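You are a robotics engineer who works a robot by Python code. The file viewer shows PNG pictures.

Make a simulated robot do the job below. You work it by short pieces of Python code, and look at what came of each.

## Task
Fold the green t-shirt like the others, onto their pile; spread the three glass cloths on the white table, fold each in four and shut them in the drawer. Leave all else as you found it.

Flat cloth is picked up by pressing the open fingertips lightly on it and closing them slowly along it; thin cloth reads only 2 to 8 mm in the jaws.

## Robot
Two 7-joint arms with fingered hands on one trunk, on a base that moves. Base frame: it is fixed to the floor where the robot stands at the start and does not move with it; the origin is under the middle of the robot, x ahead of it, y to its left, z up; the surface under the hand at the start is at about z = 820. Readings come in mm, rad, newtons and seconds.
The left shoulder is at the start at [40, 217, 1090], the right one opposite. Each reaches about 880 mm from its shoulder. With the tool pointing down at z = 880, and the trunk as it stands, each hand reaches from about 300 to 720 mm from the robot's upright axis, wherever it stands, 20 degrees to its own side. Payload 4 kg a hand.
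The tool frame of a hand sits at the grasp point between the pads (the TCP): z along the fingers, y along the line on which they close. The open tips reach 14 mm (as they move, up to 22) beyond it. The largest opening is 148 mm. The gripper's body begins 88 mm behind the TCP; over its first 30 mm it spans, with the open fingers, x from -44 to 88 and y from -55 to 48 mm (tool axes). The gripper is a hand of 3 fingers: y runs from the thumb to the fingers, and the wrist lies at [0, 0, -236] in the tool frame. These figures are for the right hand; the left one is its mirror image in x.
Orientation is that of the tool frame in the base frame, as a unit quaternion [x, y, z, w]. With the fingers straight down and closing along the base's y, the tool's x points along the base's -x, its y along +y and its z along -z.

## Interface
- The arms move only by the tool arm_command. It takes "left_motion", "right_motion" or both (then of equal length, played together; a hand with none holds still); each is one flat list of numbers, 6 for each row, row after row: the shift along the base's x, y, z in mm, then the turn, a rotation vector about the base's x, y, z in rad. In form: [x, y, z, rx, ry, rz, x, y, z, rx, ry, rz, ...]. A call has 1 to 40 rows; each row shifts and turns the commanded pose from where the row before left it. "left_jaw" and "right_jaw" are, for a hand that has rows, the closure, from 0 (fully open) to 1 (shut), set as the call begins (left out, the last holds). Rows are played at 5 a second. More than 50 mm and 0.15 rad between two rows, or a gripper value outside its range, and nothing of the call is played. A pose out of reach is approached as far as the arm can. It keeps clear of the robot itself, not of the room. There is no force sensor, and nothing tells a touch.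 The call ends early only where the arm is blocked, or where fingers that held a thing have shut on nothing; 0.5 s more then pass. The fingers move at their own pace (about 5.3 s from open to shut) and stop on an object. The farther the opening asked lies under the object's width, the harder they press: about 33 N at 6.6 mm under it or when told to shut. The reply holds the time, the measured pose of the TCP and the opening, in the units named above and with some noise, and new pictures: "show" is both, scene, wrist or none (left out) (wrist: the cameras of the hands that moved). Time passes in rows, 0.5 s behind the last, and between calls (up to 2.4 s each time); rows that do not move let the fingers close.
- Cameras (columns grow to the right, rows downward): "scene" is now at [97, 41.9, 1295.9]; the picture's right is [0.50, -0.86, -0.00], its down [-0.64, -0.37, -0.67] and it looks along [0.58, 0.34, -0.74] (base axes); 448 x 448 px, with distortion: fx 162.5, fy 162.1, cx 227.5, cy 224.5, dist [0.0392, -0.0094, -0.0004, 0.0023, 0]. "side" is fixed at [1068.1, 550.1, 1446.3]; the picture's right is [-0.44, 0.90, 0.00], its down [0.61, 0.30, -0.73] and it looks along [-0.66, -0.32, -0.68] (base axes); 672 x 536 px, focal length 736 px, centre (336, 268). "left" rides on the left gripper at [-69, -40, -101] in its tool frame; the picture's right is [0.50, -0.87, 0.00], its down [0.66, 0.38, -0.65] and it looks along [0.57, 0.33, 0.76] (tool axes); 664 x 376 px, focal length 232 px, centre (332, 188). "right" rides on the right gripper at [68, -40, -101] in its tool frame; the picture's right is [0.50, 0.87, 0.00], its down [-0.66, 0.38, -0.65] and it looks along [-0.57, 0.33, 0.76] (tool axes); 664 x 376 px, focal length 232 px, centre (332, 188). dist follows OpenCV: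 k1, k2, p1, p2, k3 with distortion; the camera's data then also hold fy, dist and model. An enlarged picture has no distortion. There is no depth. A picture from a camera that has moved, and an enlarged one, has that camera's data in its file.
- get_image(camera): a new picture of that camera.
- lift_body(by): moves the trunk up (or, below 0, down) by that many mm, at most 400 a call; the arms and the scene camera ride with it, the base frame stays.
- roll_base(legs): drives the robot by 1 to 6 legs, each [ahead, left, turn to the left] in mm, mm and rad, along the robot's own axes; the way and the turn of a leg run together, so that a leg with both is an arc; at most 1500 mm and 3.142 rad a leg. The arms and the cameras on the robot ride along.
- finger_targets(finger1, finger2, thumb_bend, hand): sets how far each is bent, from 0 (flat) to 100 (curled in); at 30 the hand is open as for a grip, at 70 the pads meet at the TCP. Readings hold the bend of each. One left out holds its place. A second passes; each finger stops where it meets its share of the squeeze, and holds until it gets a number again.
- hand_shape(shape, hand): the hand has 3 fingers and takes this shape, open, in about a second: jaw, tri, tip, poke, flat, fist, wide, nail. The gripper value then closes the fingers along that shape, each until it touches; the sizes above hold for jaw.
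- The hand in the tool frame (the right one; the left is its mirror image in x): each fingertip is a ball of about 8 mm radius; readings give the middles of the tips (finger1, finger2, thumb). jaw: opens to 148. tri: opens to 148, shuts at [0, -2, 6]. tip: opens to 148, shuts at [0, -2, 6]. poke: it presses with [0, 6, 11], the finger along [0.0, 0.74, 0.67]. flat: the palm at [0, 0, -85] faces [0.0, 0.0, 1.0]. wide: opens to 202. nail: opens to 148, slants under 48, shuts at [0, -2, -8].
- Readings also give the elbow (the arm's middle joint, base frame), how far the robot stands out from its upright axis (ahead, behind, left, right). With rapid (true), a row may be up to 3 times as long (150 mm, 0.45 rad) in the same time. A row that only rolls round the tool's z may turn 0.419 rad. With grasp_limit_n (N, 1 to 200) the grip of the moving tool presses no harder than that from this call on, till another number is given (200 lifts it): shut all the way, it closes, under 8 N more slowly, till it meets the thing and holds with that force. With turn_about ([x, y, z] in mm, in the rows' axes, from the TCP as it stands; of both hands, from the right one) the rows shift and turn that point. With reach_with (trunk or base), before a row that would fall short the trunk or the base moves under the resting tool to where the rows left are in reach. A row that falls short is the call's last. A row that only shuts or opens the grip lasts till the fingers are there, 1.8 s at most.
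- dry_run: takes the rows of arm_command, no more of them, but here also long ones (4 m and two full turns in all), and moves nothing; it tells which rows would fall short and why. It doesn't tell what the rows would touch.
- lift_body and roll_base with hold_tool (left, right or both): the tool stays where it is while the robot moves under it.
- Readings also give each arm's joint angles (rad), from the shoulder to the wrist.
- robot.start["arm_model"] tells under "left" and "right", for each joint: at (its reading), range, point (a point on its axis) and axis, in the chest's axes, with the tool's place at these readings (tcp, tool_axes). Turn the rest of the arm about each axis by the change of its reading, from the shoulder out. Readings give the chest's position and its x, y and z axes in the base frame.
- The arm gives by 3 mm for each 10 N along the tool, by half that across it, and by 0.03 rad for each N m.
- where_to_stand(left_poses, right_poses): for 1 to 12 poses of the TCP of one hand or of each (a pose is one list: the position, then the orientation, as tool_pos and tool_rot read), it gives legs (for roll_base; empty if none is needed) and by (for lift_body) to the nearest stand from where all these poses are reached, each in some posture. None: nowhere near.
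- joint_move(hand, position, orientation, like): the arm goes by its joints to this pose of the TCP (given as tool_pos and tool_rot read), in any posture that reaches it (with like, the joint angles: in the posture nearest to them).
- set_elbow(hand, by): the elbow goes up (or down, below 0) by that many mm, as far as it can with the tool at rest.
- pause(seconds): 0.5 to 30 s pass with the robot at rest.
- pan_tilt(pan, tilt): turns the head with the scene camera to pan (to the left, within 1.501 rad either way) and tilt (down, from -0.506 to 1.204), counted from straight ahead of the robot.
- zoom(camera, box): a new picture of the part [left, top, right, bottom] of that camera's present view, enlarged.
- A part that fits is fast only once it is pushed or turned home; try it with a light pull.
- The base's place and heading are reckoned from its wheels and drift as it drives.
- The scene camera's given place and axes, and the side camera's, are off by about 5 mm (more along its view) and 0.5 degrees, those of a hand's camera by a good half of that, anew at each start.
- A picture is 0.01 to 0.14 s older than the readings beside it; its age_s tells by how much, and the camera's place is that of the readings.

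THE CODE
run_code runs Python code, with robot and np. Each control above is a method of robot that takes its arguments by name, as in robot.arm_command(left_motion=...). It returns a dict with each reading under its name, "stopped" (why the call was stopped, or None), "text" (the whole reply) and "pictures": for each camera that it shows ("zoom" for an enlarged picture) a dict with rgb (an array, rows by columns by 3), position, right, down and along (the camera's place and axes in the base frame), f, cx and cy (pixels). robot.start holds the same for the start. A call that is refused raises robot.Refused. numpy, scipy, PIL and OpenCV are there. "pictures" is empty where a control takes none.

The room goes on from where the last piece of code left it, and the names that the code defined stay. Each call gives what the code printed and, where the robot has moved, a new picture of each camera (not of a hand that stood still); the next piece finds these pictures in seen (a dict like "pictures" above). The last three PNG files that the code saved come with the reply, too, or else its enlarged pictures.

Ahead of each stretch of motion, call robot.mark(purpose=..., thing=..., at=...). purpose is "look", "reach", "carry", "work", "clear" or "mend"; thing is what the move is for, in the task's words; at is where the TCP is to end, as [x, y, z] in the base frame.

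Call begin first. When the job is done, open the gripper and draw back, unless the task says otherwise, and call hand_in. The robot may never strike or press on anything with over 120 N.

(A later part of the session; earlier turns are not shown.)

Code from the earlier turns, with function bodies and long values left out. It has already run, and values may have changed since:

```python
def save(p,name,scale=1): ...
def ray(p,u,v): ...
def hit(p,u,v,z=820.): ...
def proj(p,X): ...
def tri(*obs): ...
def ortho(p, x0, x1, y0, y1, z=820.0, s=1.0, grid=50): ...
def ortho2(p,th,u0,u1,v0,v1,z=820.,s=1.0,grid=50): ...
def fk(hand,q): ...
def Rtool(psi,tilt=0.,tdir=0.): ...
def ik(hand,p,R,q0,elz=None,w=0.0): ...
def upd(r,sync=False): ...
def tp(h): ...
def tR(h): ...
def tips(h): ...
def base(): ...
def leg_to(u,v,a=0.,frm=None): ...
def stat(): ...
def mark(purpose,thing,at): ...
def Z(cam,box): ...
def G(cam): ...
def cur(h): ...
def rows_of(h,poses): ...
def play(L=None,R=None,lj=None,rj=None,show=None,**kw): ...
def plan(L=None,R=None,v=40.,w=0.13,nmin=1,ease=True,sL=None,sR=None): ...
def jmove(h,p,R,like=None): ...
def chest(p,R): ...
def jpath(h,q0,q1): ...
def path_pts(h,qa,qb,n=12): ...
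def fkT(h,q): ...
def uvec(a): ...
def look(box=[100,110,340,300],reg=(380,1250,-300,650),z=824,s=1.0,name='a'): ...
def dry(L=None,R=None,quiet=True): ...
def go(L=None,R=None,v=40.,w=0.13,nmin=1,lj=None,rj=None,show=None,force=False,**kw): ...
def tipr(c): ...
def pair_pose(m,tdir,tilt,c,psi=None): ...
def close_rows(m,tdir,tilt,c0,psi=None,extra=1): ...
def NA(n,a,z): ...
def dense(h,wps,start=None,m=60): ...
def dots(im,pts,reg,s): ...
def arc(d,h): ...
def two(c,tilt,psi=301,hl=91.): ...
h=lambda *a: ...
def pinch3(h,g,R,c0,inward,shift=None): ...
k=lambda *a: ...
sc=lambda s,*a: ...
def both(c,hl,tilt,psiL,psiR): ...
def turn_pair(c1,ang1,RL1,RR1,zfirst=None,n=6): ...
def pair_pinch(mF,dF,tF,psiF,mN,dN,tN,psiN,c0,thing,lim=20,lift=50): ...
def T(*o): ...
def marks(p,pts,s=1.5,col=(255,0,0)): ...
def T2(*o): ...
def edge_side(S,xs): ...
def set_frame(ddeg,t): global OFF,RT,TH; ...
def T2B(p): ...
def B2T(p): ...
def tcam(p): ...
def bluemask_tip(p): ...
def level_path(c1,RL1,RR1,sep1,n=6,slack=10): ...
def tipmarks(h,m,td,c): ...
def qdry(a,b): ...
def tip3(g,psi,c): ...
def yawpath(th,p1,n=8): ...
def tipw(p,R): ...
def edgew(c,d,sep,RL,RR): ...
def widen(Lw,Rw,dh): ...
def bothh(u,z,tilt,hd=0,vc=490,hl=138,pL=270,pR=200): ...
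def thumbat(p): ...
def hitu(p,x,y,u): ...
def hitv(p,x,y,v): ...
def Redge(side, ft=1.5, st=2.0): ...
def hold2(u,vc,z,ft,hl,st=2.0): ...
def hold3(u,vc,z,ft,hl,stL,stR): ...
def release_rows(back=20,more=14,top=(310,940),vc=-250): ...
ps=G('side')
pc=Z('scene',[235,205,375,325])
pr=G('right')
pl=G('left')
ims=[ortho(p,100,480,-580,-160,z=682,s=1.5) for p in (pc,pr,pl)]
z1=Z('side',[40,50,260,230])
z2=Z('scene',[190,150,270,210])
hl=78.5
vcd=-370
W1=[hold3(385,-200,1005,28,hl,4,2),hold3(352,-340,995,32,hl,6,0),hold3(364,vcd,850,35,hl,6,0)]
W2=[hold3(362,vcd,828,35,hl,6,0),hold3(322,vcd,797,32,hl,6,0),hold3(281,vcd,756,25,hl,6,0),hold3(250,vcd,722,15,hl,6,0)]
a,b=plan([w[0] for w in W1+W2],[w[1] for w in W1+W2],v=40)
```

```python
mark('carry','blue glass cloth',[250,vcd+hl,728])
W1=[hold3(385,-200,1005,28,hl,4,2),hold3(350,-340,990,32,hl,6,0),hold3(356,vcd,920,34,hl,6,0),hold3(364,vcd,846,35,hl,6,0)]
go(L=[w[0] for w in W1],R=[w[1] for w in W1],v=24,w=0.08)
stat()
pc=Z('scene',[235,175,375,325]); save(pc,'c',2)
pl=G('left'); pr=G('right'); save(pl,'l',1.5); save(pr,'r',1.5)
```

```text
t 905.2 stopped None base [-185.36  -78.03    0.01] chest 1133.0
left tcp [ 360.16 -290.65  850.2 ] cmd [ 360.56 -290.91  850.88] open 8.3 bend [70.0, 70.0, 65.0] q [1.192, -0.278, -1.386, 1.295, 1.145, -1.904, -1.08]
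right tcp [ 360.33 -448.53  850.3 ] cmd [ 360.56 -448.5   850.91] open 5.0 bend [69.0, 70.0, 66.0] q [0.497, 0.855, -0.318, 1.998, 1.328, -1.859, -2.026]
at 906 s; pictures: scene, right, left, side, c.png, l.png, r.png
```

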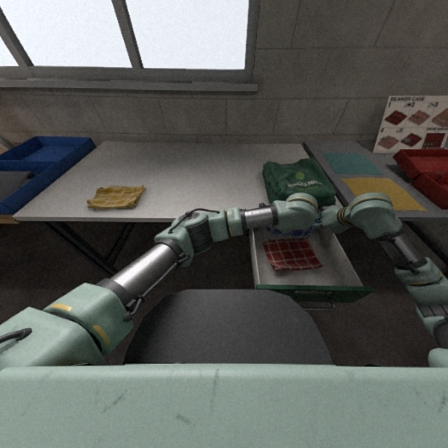

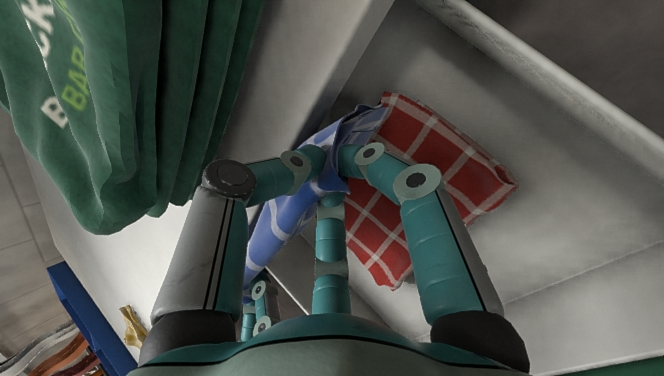

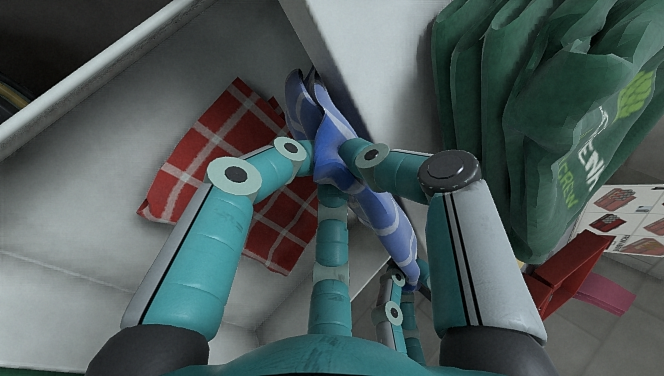

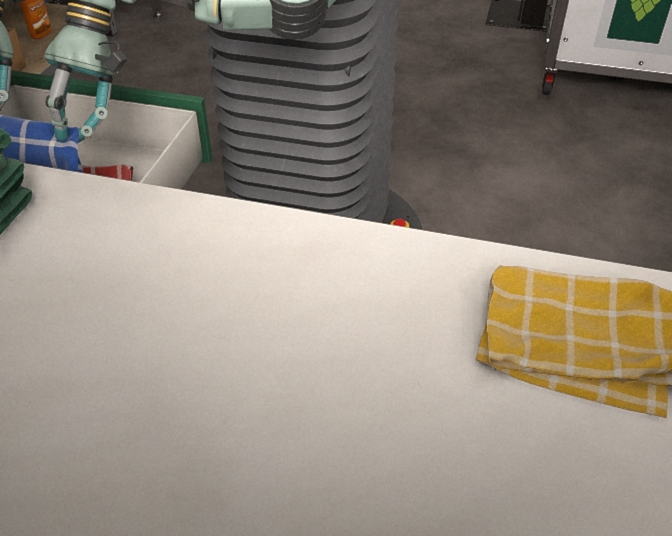

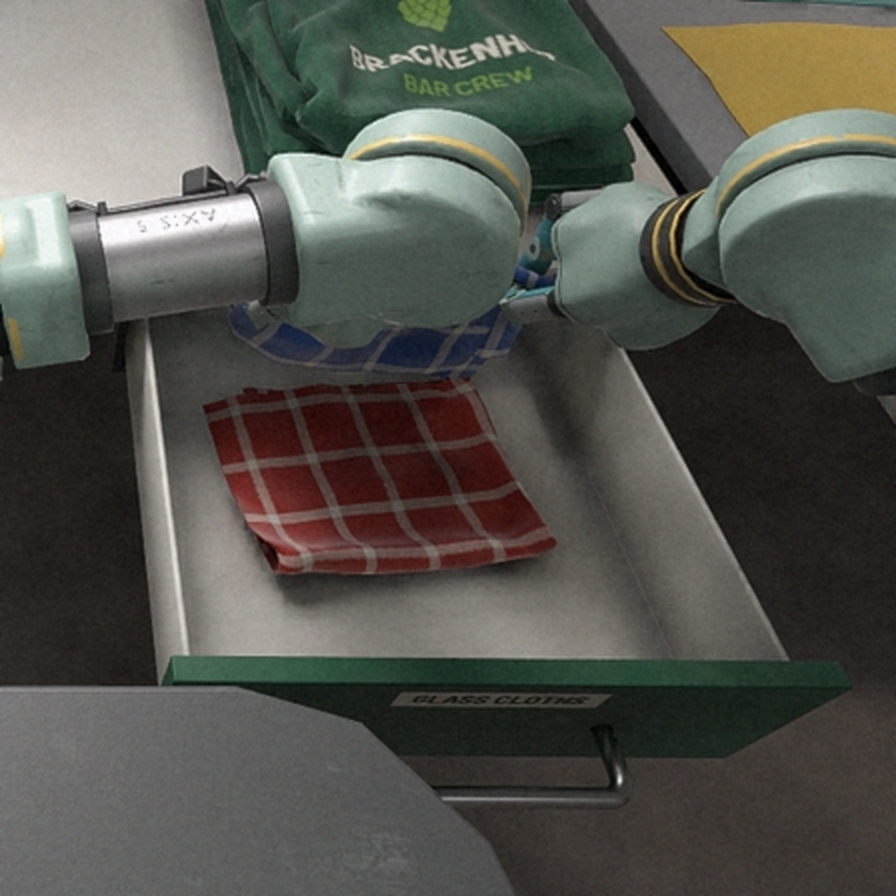

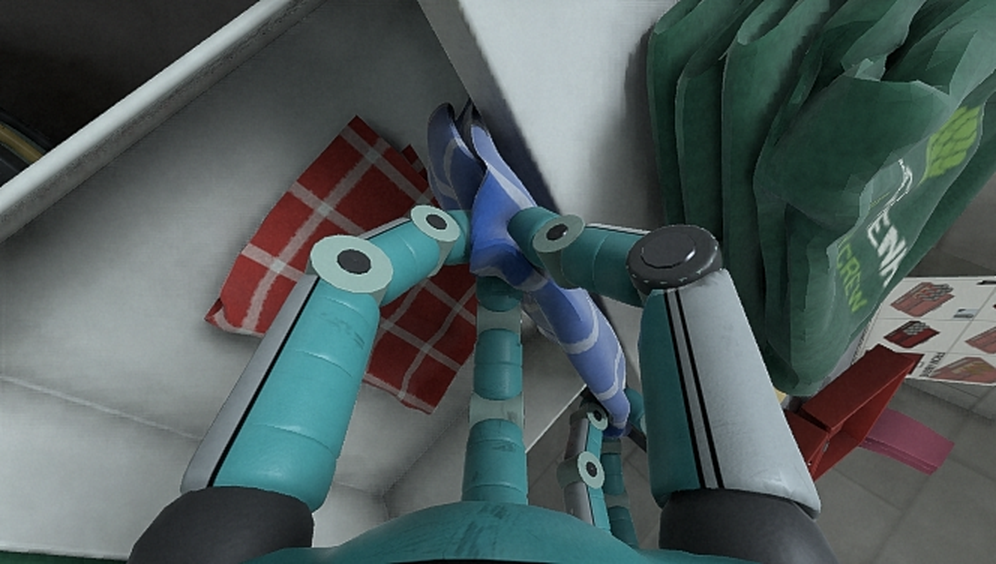

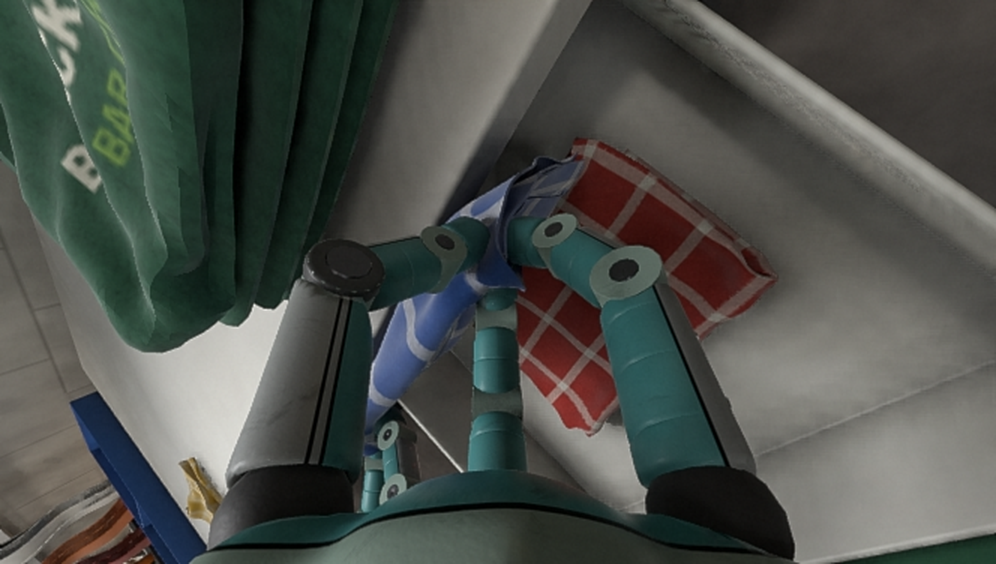

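```python
W2=[hold3(362,vcd,812,35,hl,6,0),hold3(335,vcd,787,33,hl,6,0),hold3(295,vcd,755,27,hl,6,0)]
go(L=[w[0] for w in W2],R=[w[1] for w in W2],v=11,w=0.06)
stat()
pc=Z('scene',[235,195,375,325]); save(pc,'c',2)
pl=G('left'); pr=G('right'); save(pl,'l',1.5); save(pr,'r',1.5)
```

```text
t 911.4 stopped None base [-185.36  -78.03    0.01] chest 1132.8
left tcp [ 291.82 -290.46  760.2 ] cmd [ 292.28 -290.9   760.31] open 8.3 bend [70.0, 70.0, 65.0] q [1.026, -0.264, -1.466, 1.347, 1.134, -1.887, -1.011]
right tcp [ 292.04 -447.43  760.5 ] cmd [ 292.28 -448.5   760.35] open 5.0 bend [69.0, 70.0, 66.0] q [0.244, 0.878, -0.297, 2.047, 1.258, -1.768, -2.04]
at 911 s; pictures: scene, right, left, side, c.png, l.png, r.png
```

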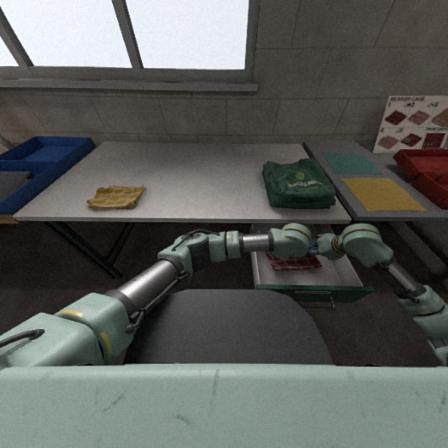

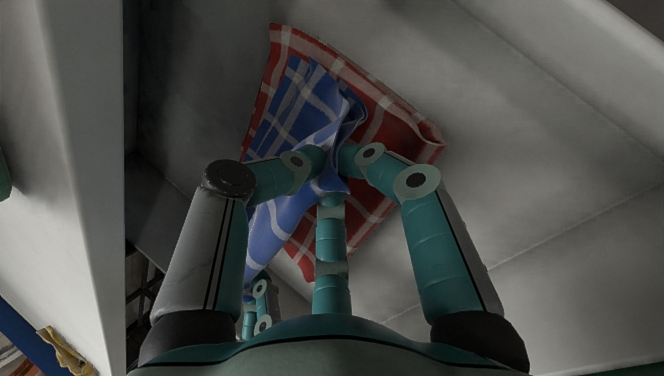

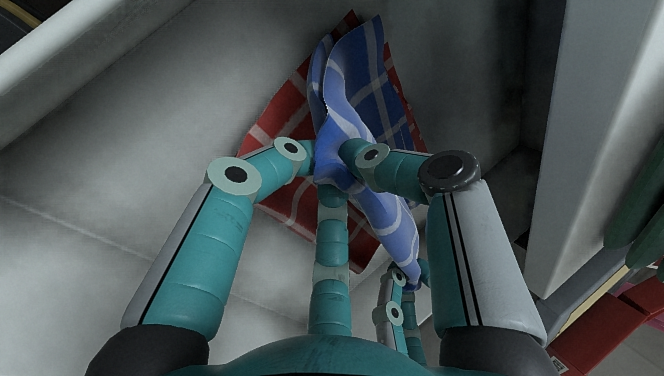

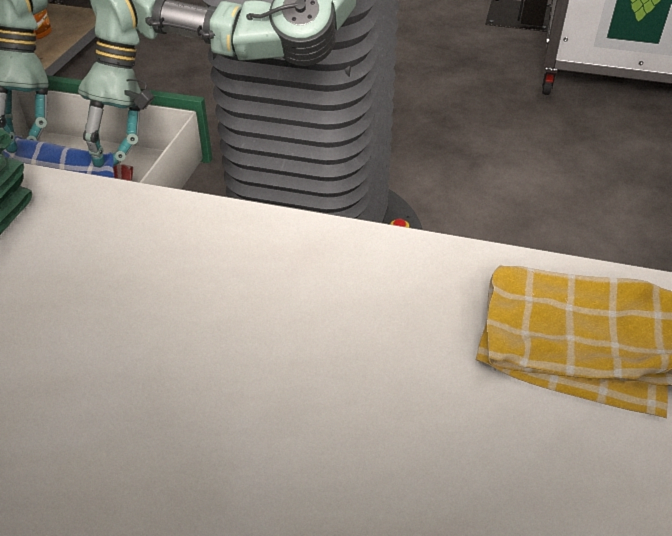

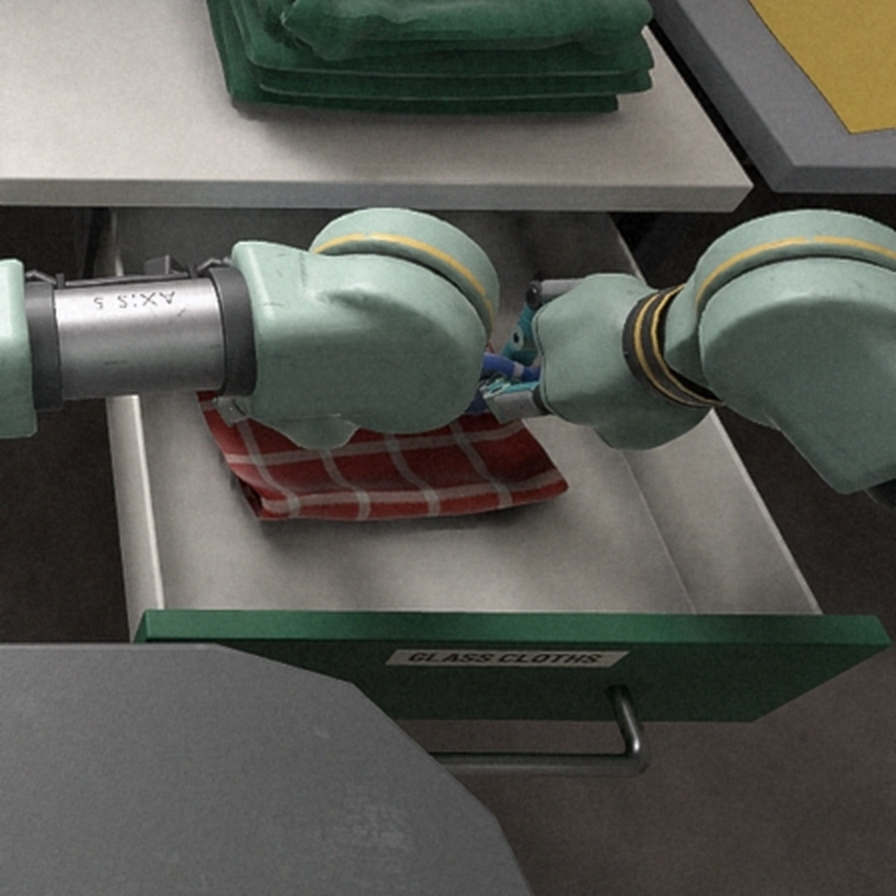

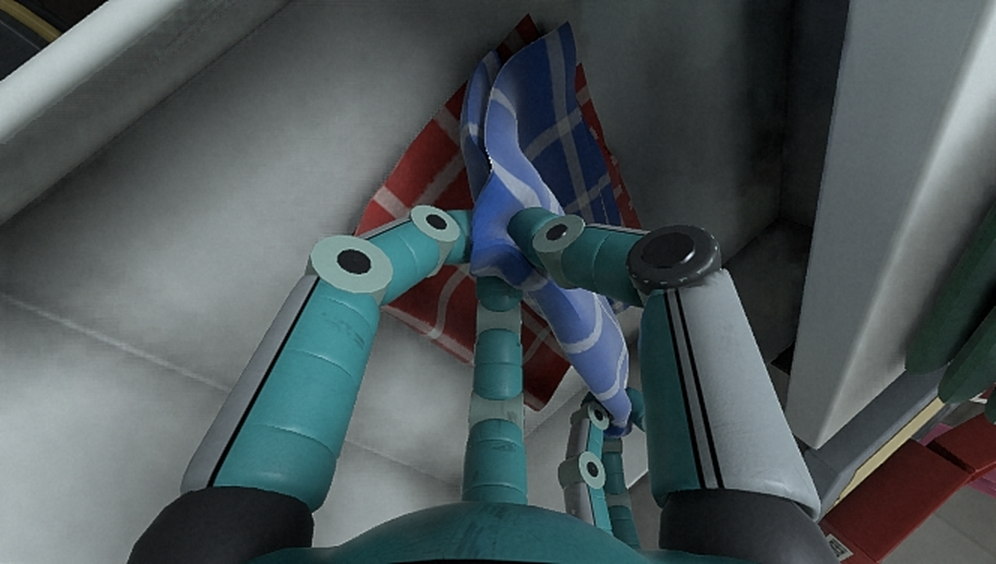

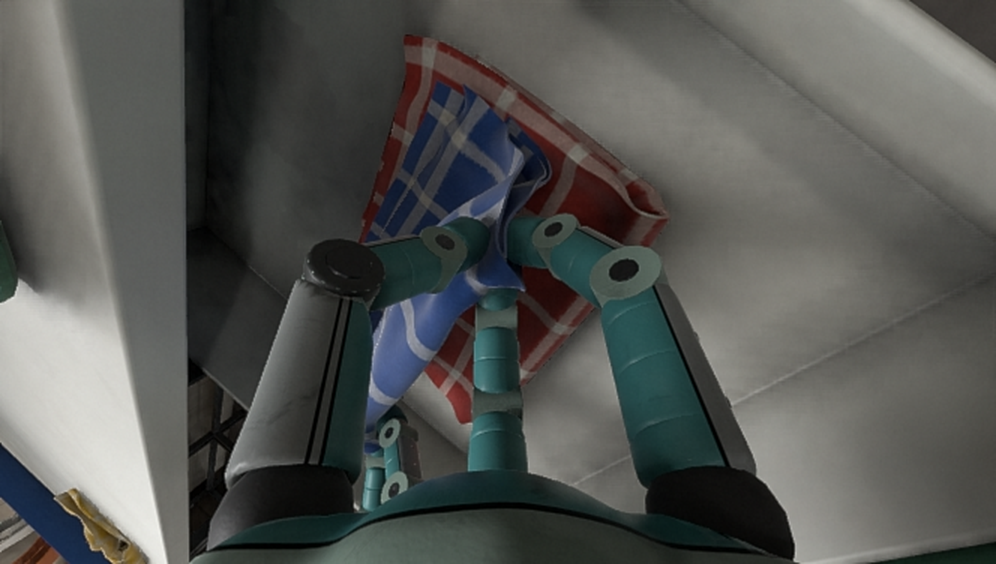

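```python
W2=[hold3(268,vcd,736,21,hl,6,0),hold3(246,vcd,721,13,hl,6,0)]
go(L=[w[0] for w in W2],R=[w[1] for w in W2],v=10,w=0.06)
stat()
pc=Z('scene',[235,205,375,325]); save(pc,'c',2)
pl=G('left'); pr=G('right'); save(pl,'l',1.5); save(pr,'r',1.5)
```

```text
t 913.2 stopped None base [-185.36  -78.03    0.01] chest 1133.1
left tcp [ 244.41 -290.09  727.2 ] cmd [ 244.65 -290.88  726.81] open 8.3 bend [70.0, 70.0, 65.0] q [0.974, -0.267, -1.424, 1.304, 1.318, -1.895, -1.061]
right tcp [ 244.81 -447.8   727.6 ] cmd [ 244.65 -448.5   726.85] open 5.0 bend [69.0, 70.0, 66.0] q [0.284, 0.916, -0.401, 2.0, 1.475, -1.936, -1.932]
at 913 s; pictures: scene, right, left, side, c.png, l.png, r.png
```

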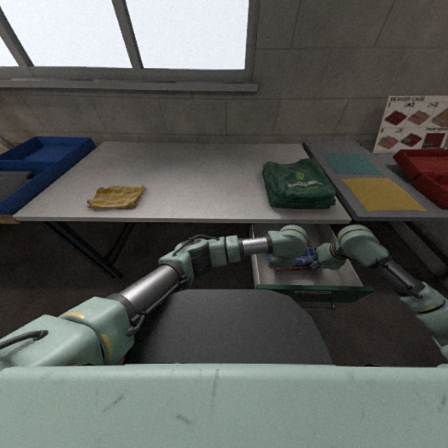

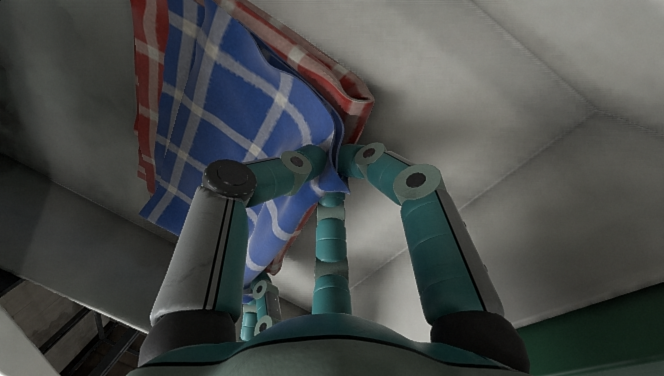

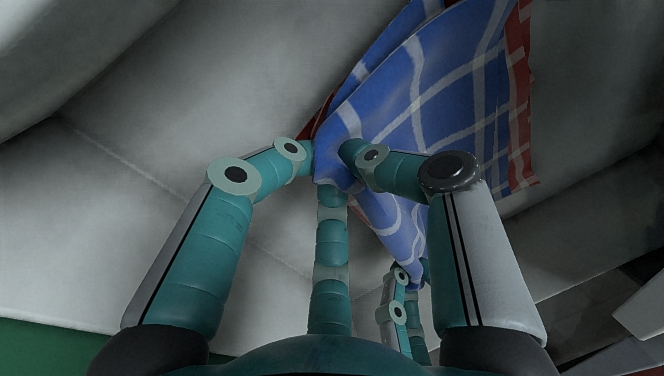

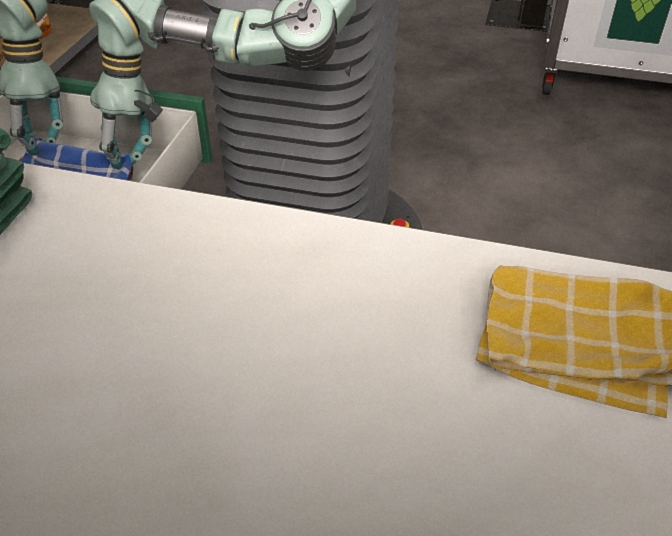

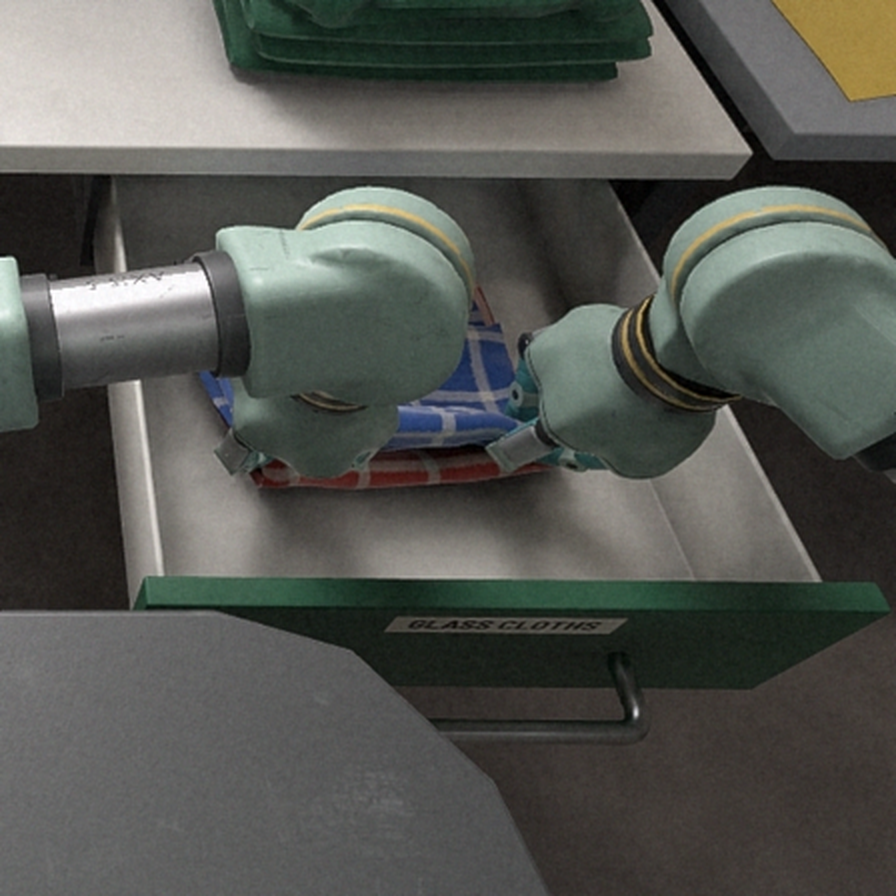

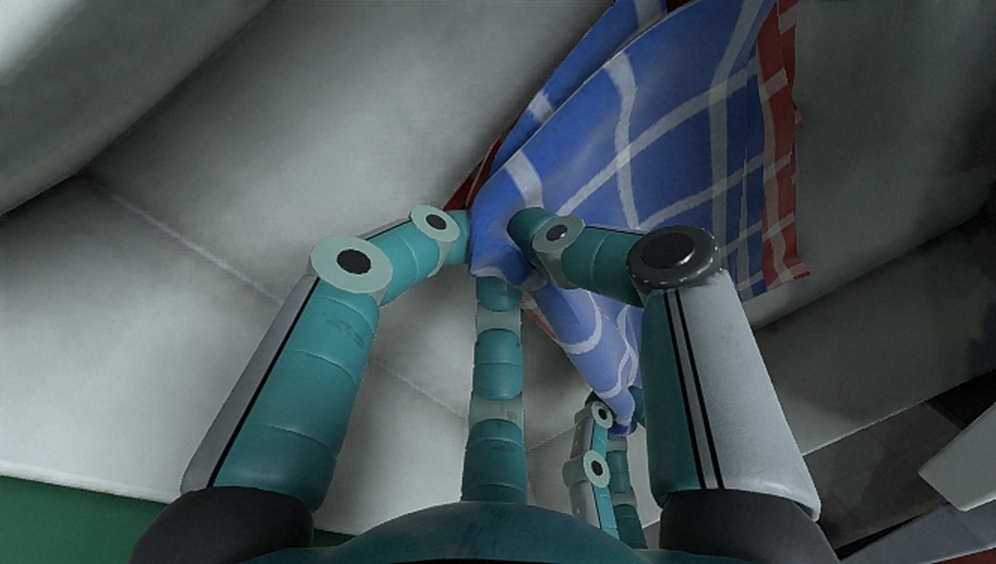

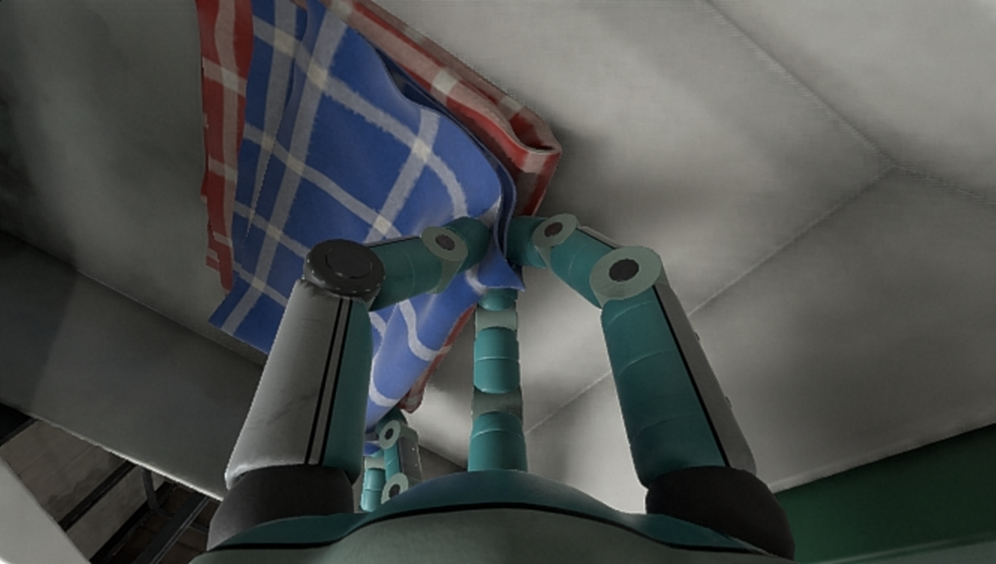

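```python
mark('clear','blue glass cloth',[219,vcd+hl,802])
a,b=release_rows(); print(dry(a,b)); play(a,b,lj=0.7,rj=0.7)
stat()
pc=Z('scene',[235,205,375,325]); save(pc,'c',2)
pl=G('left'); pr=G('right'); save(pl,'l',1.5); save(pr,'r',1.5)
```

```text
True
t 916.2 stopped None base [-185.36  -78.03    0.01] chest 1132.2
left tcp [ 217.53 -290.07  801.3 ] cmd [ 218.65 -290.88  801.81] open 44.7 bend [58.0, 58.0, 58.0] q [1.086, -0.271, -1.393, 1.504, 1.571, -2.149, -0.785]
right tcp [ 218.37 -448.16  802.2 ] cmd [ 218.65 -448.5   801.85] open 44.1 bend [58.0, 58.0, 58.0] q [0.379, 1.087, -0.422, 2.194, 1.723, -2.042, -1.714]
at 916 s; pictures: scene, right, left, side, c.png, l.png, r.png
```

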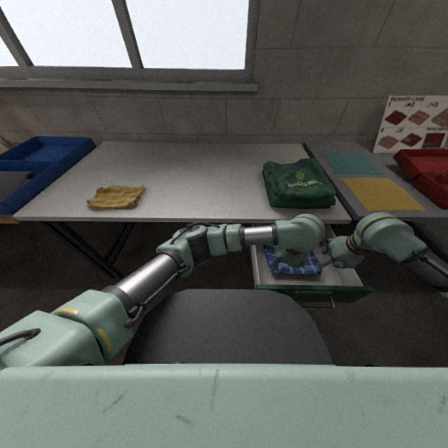

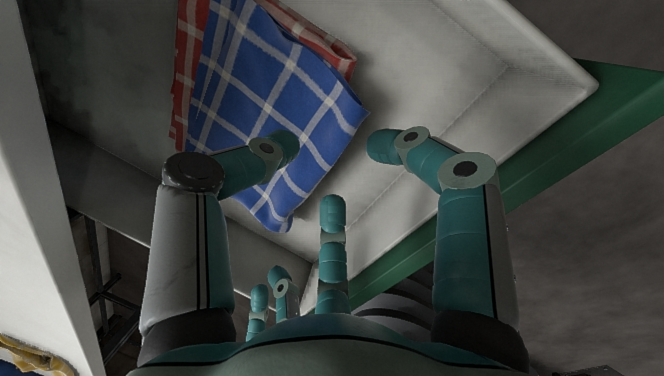

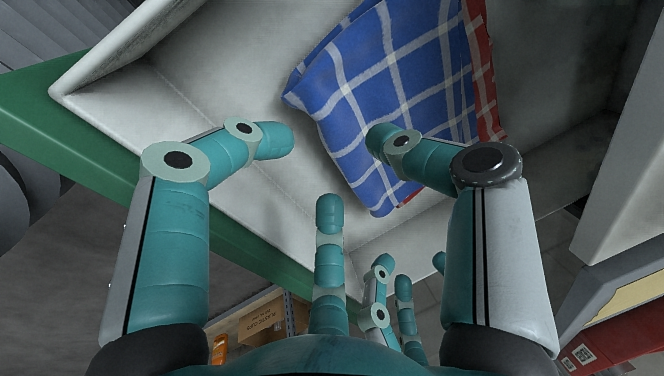

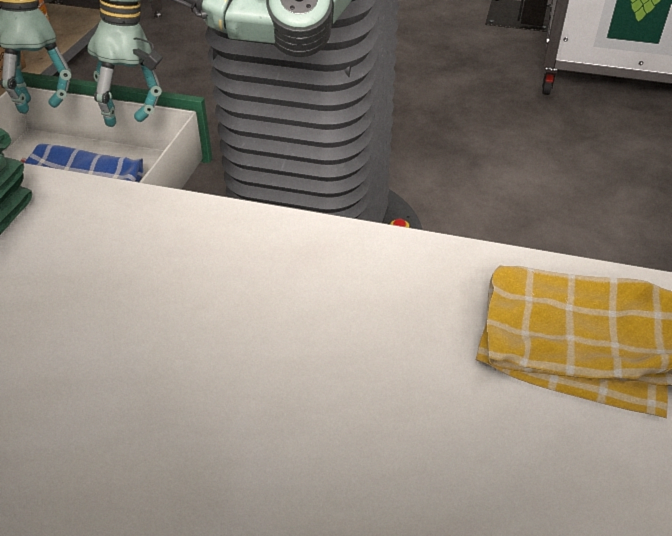

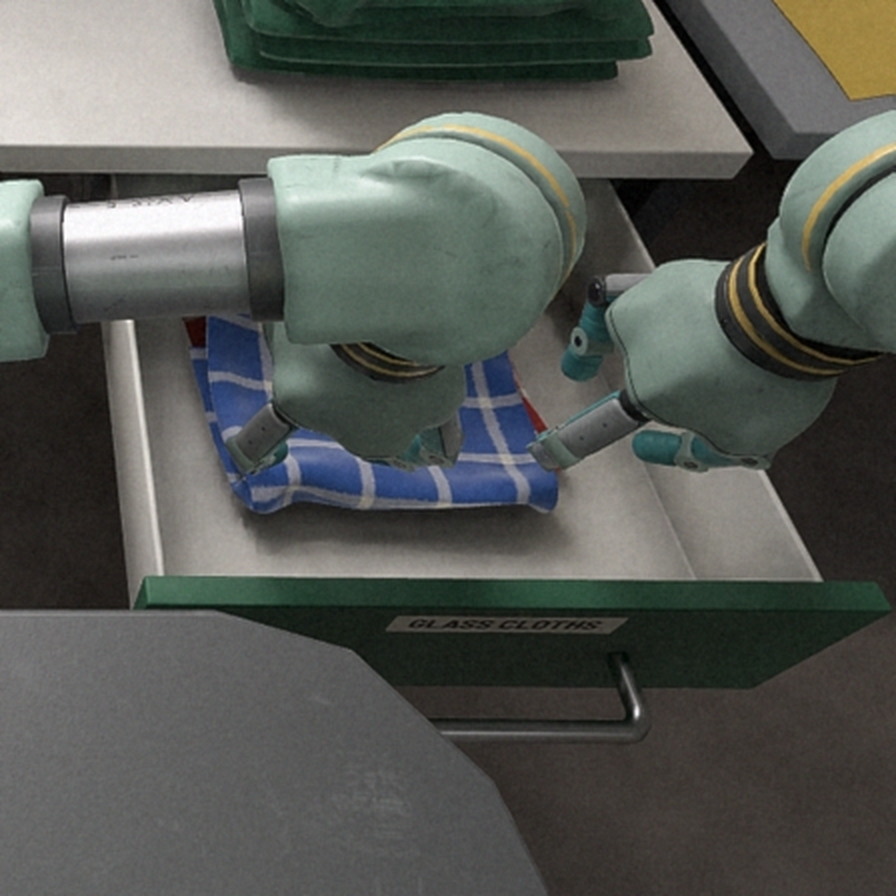

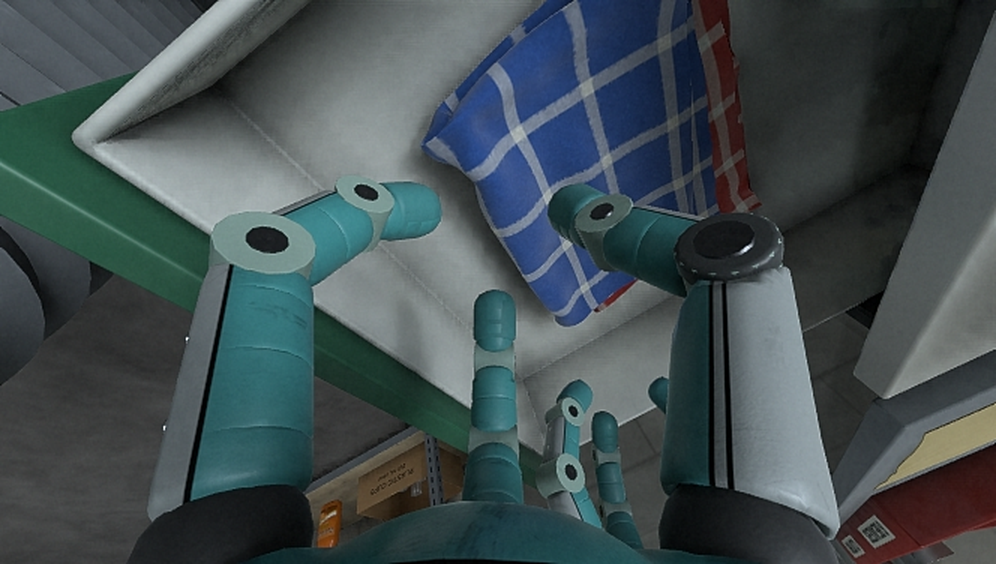

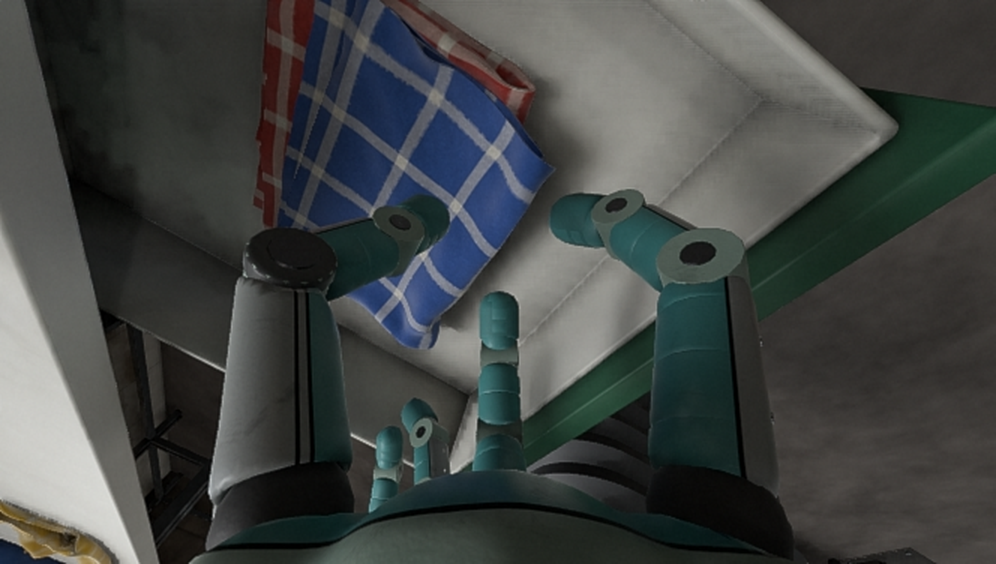

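```python
mark('reach','yellow glass cloth',[384,512,920])
W=[hold3(262,-350,880,13,78,6,0),hold3(340,-200,915,8,77,4,1),hold3(385,-80,915,4,76,2,2)]
go(L=[w[0] for w in W],R=[w[1] for w in W],v=36,lj=0.5,rj=0.5)
pc=Z('scene',[235,205,375,325]); save(pc,'c',2)
upd(robot.roll_base(legs=[leg_to(-186,440,0)]),True); stat()
pl=G('left'); pr=G('right'); ps=G('side')
ims=[ortho(p,400,680,300,600,z=830,s=2.0) for p in (pl,pr,ps)]
save(np.concatenate(ims,1),'o')
```

```text
t 923.2 stopped None base [-182.66  438.16   -0.  ] chest 1132.9
left tcp [387.36 513.21 920.2 ] cmd [387.36 513.21 920.2 ] open 73.9 bend [50.0, 50.0, 50.0] q [1.34, 0.288, -1.084, 1.443, 2.133, -2.393, -1.216]
right tcp [385.97 360.47 921.2 ] cmd [385.97 360.47 921.2 ] open 73.4 bend [50.0, 50.0, 50.0] q [1.321, 0.284, -1.047, 1.443, 2.15, -2.449, -1.18]
at 923 s; pictures: scene, right, left, side, c.png, o.png
```

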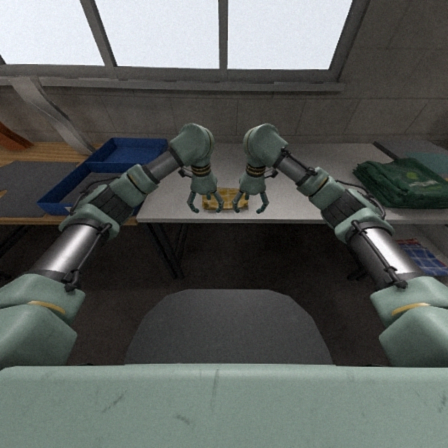

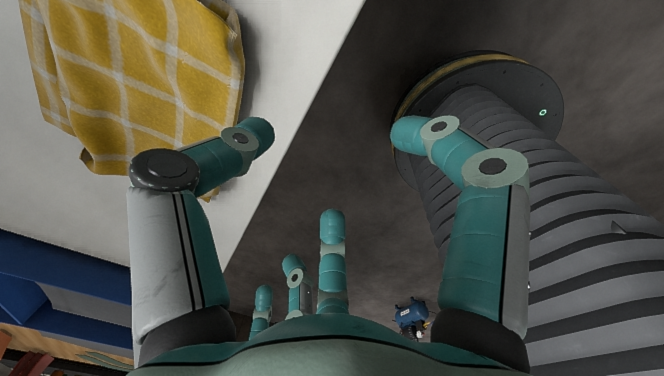

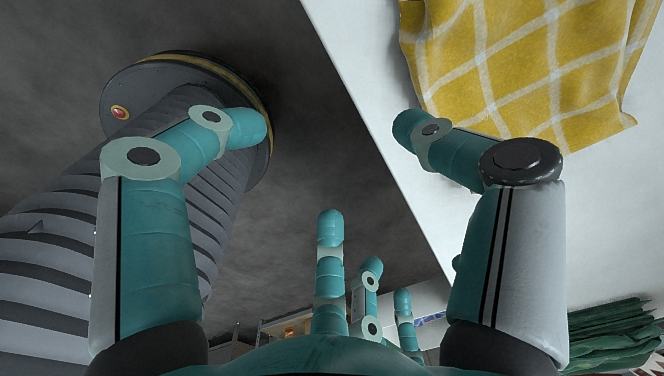

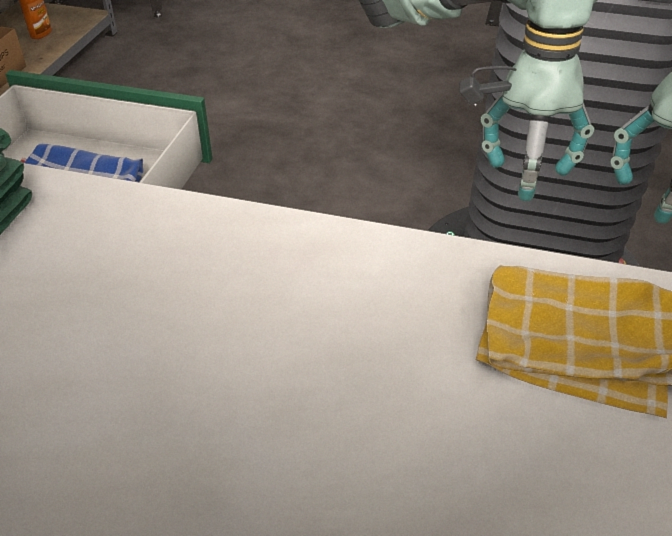

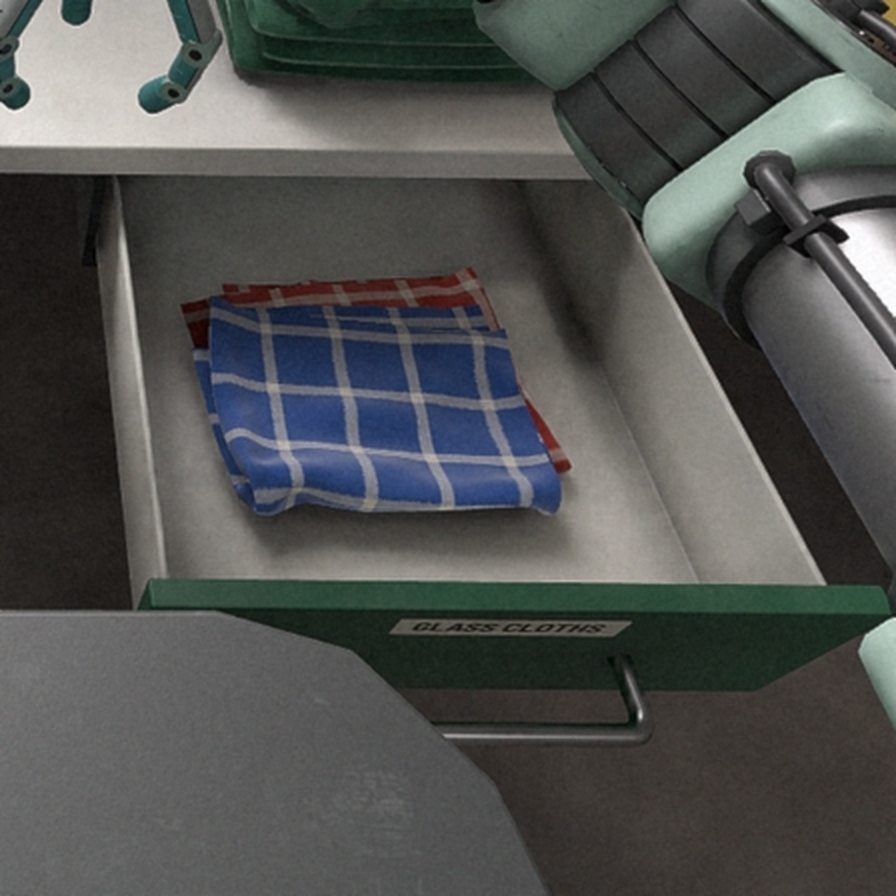

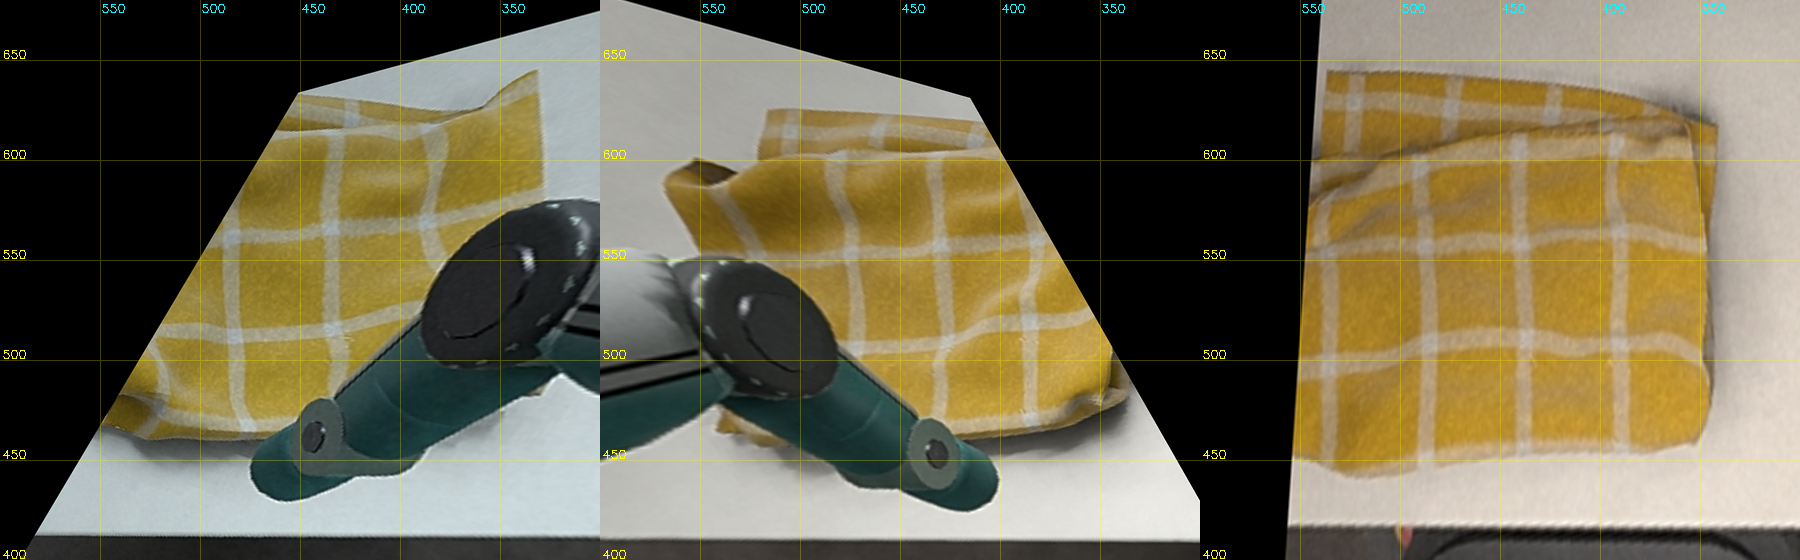

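```python
RL=Redge('L',0.2,1.5); RR=Redge('R',0.2,1.5)
mark('reach','yellow glass cloth',[470,508,836])
go(L=[([440,511,907],RL),([468,508,884],RL),([470,508,862],RL)],R=[([440,361,907],RR),([466,361,884],RR),([468,361,862],RR)],v=22,lj=0.37,rj=0.47)
stat(); print(tips('left'),tips('right'))
pl=G('left'); pr=G('right'); save(pl,'l',1.5); save(pr,'r',1.5); save(Z('side',[440,170,672,430]),'s',1.3)
```

```text
t 925.9 stopped None base [-187.48  440.81   -0.01] chest 1132.9
left tcp [470.31 506.48 862.2 ] cmd [470. 508. 862.] open 92.1 bend [45.0, 45.0, 45.0] q [1.328, 0.028, -0.93, 0.731, 1.709, -2.189, -1.812]
right tcp [467.82 358.59 862.2 ] cmd [468. 361. 862.] open 77.8 bend [49.0, 49.0, 49.0] q [1.304, 0.026, -0.86, 0.752, 1.679, -2.234, -1.806]
[[443.9  553.42 855.04]
 [443.19 459.05 857.29]
 [525.14 506.59 857.38]] [[445.32 317.91 854.78]
 [443.55 400.58 857.14]
 [515.23 358.84 856.73]]
at 926 s; pictures: scene, right, left, side, l.png, r.png, s.png
```

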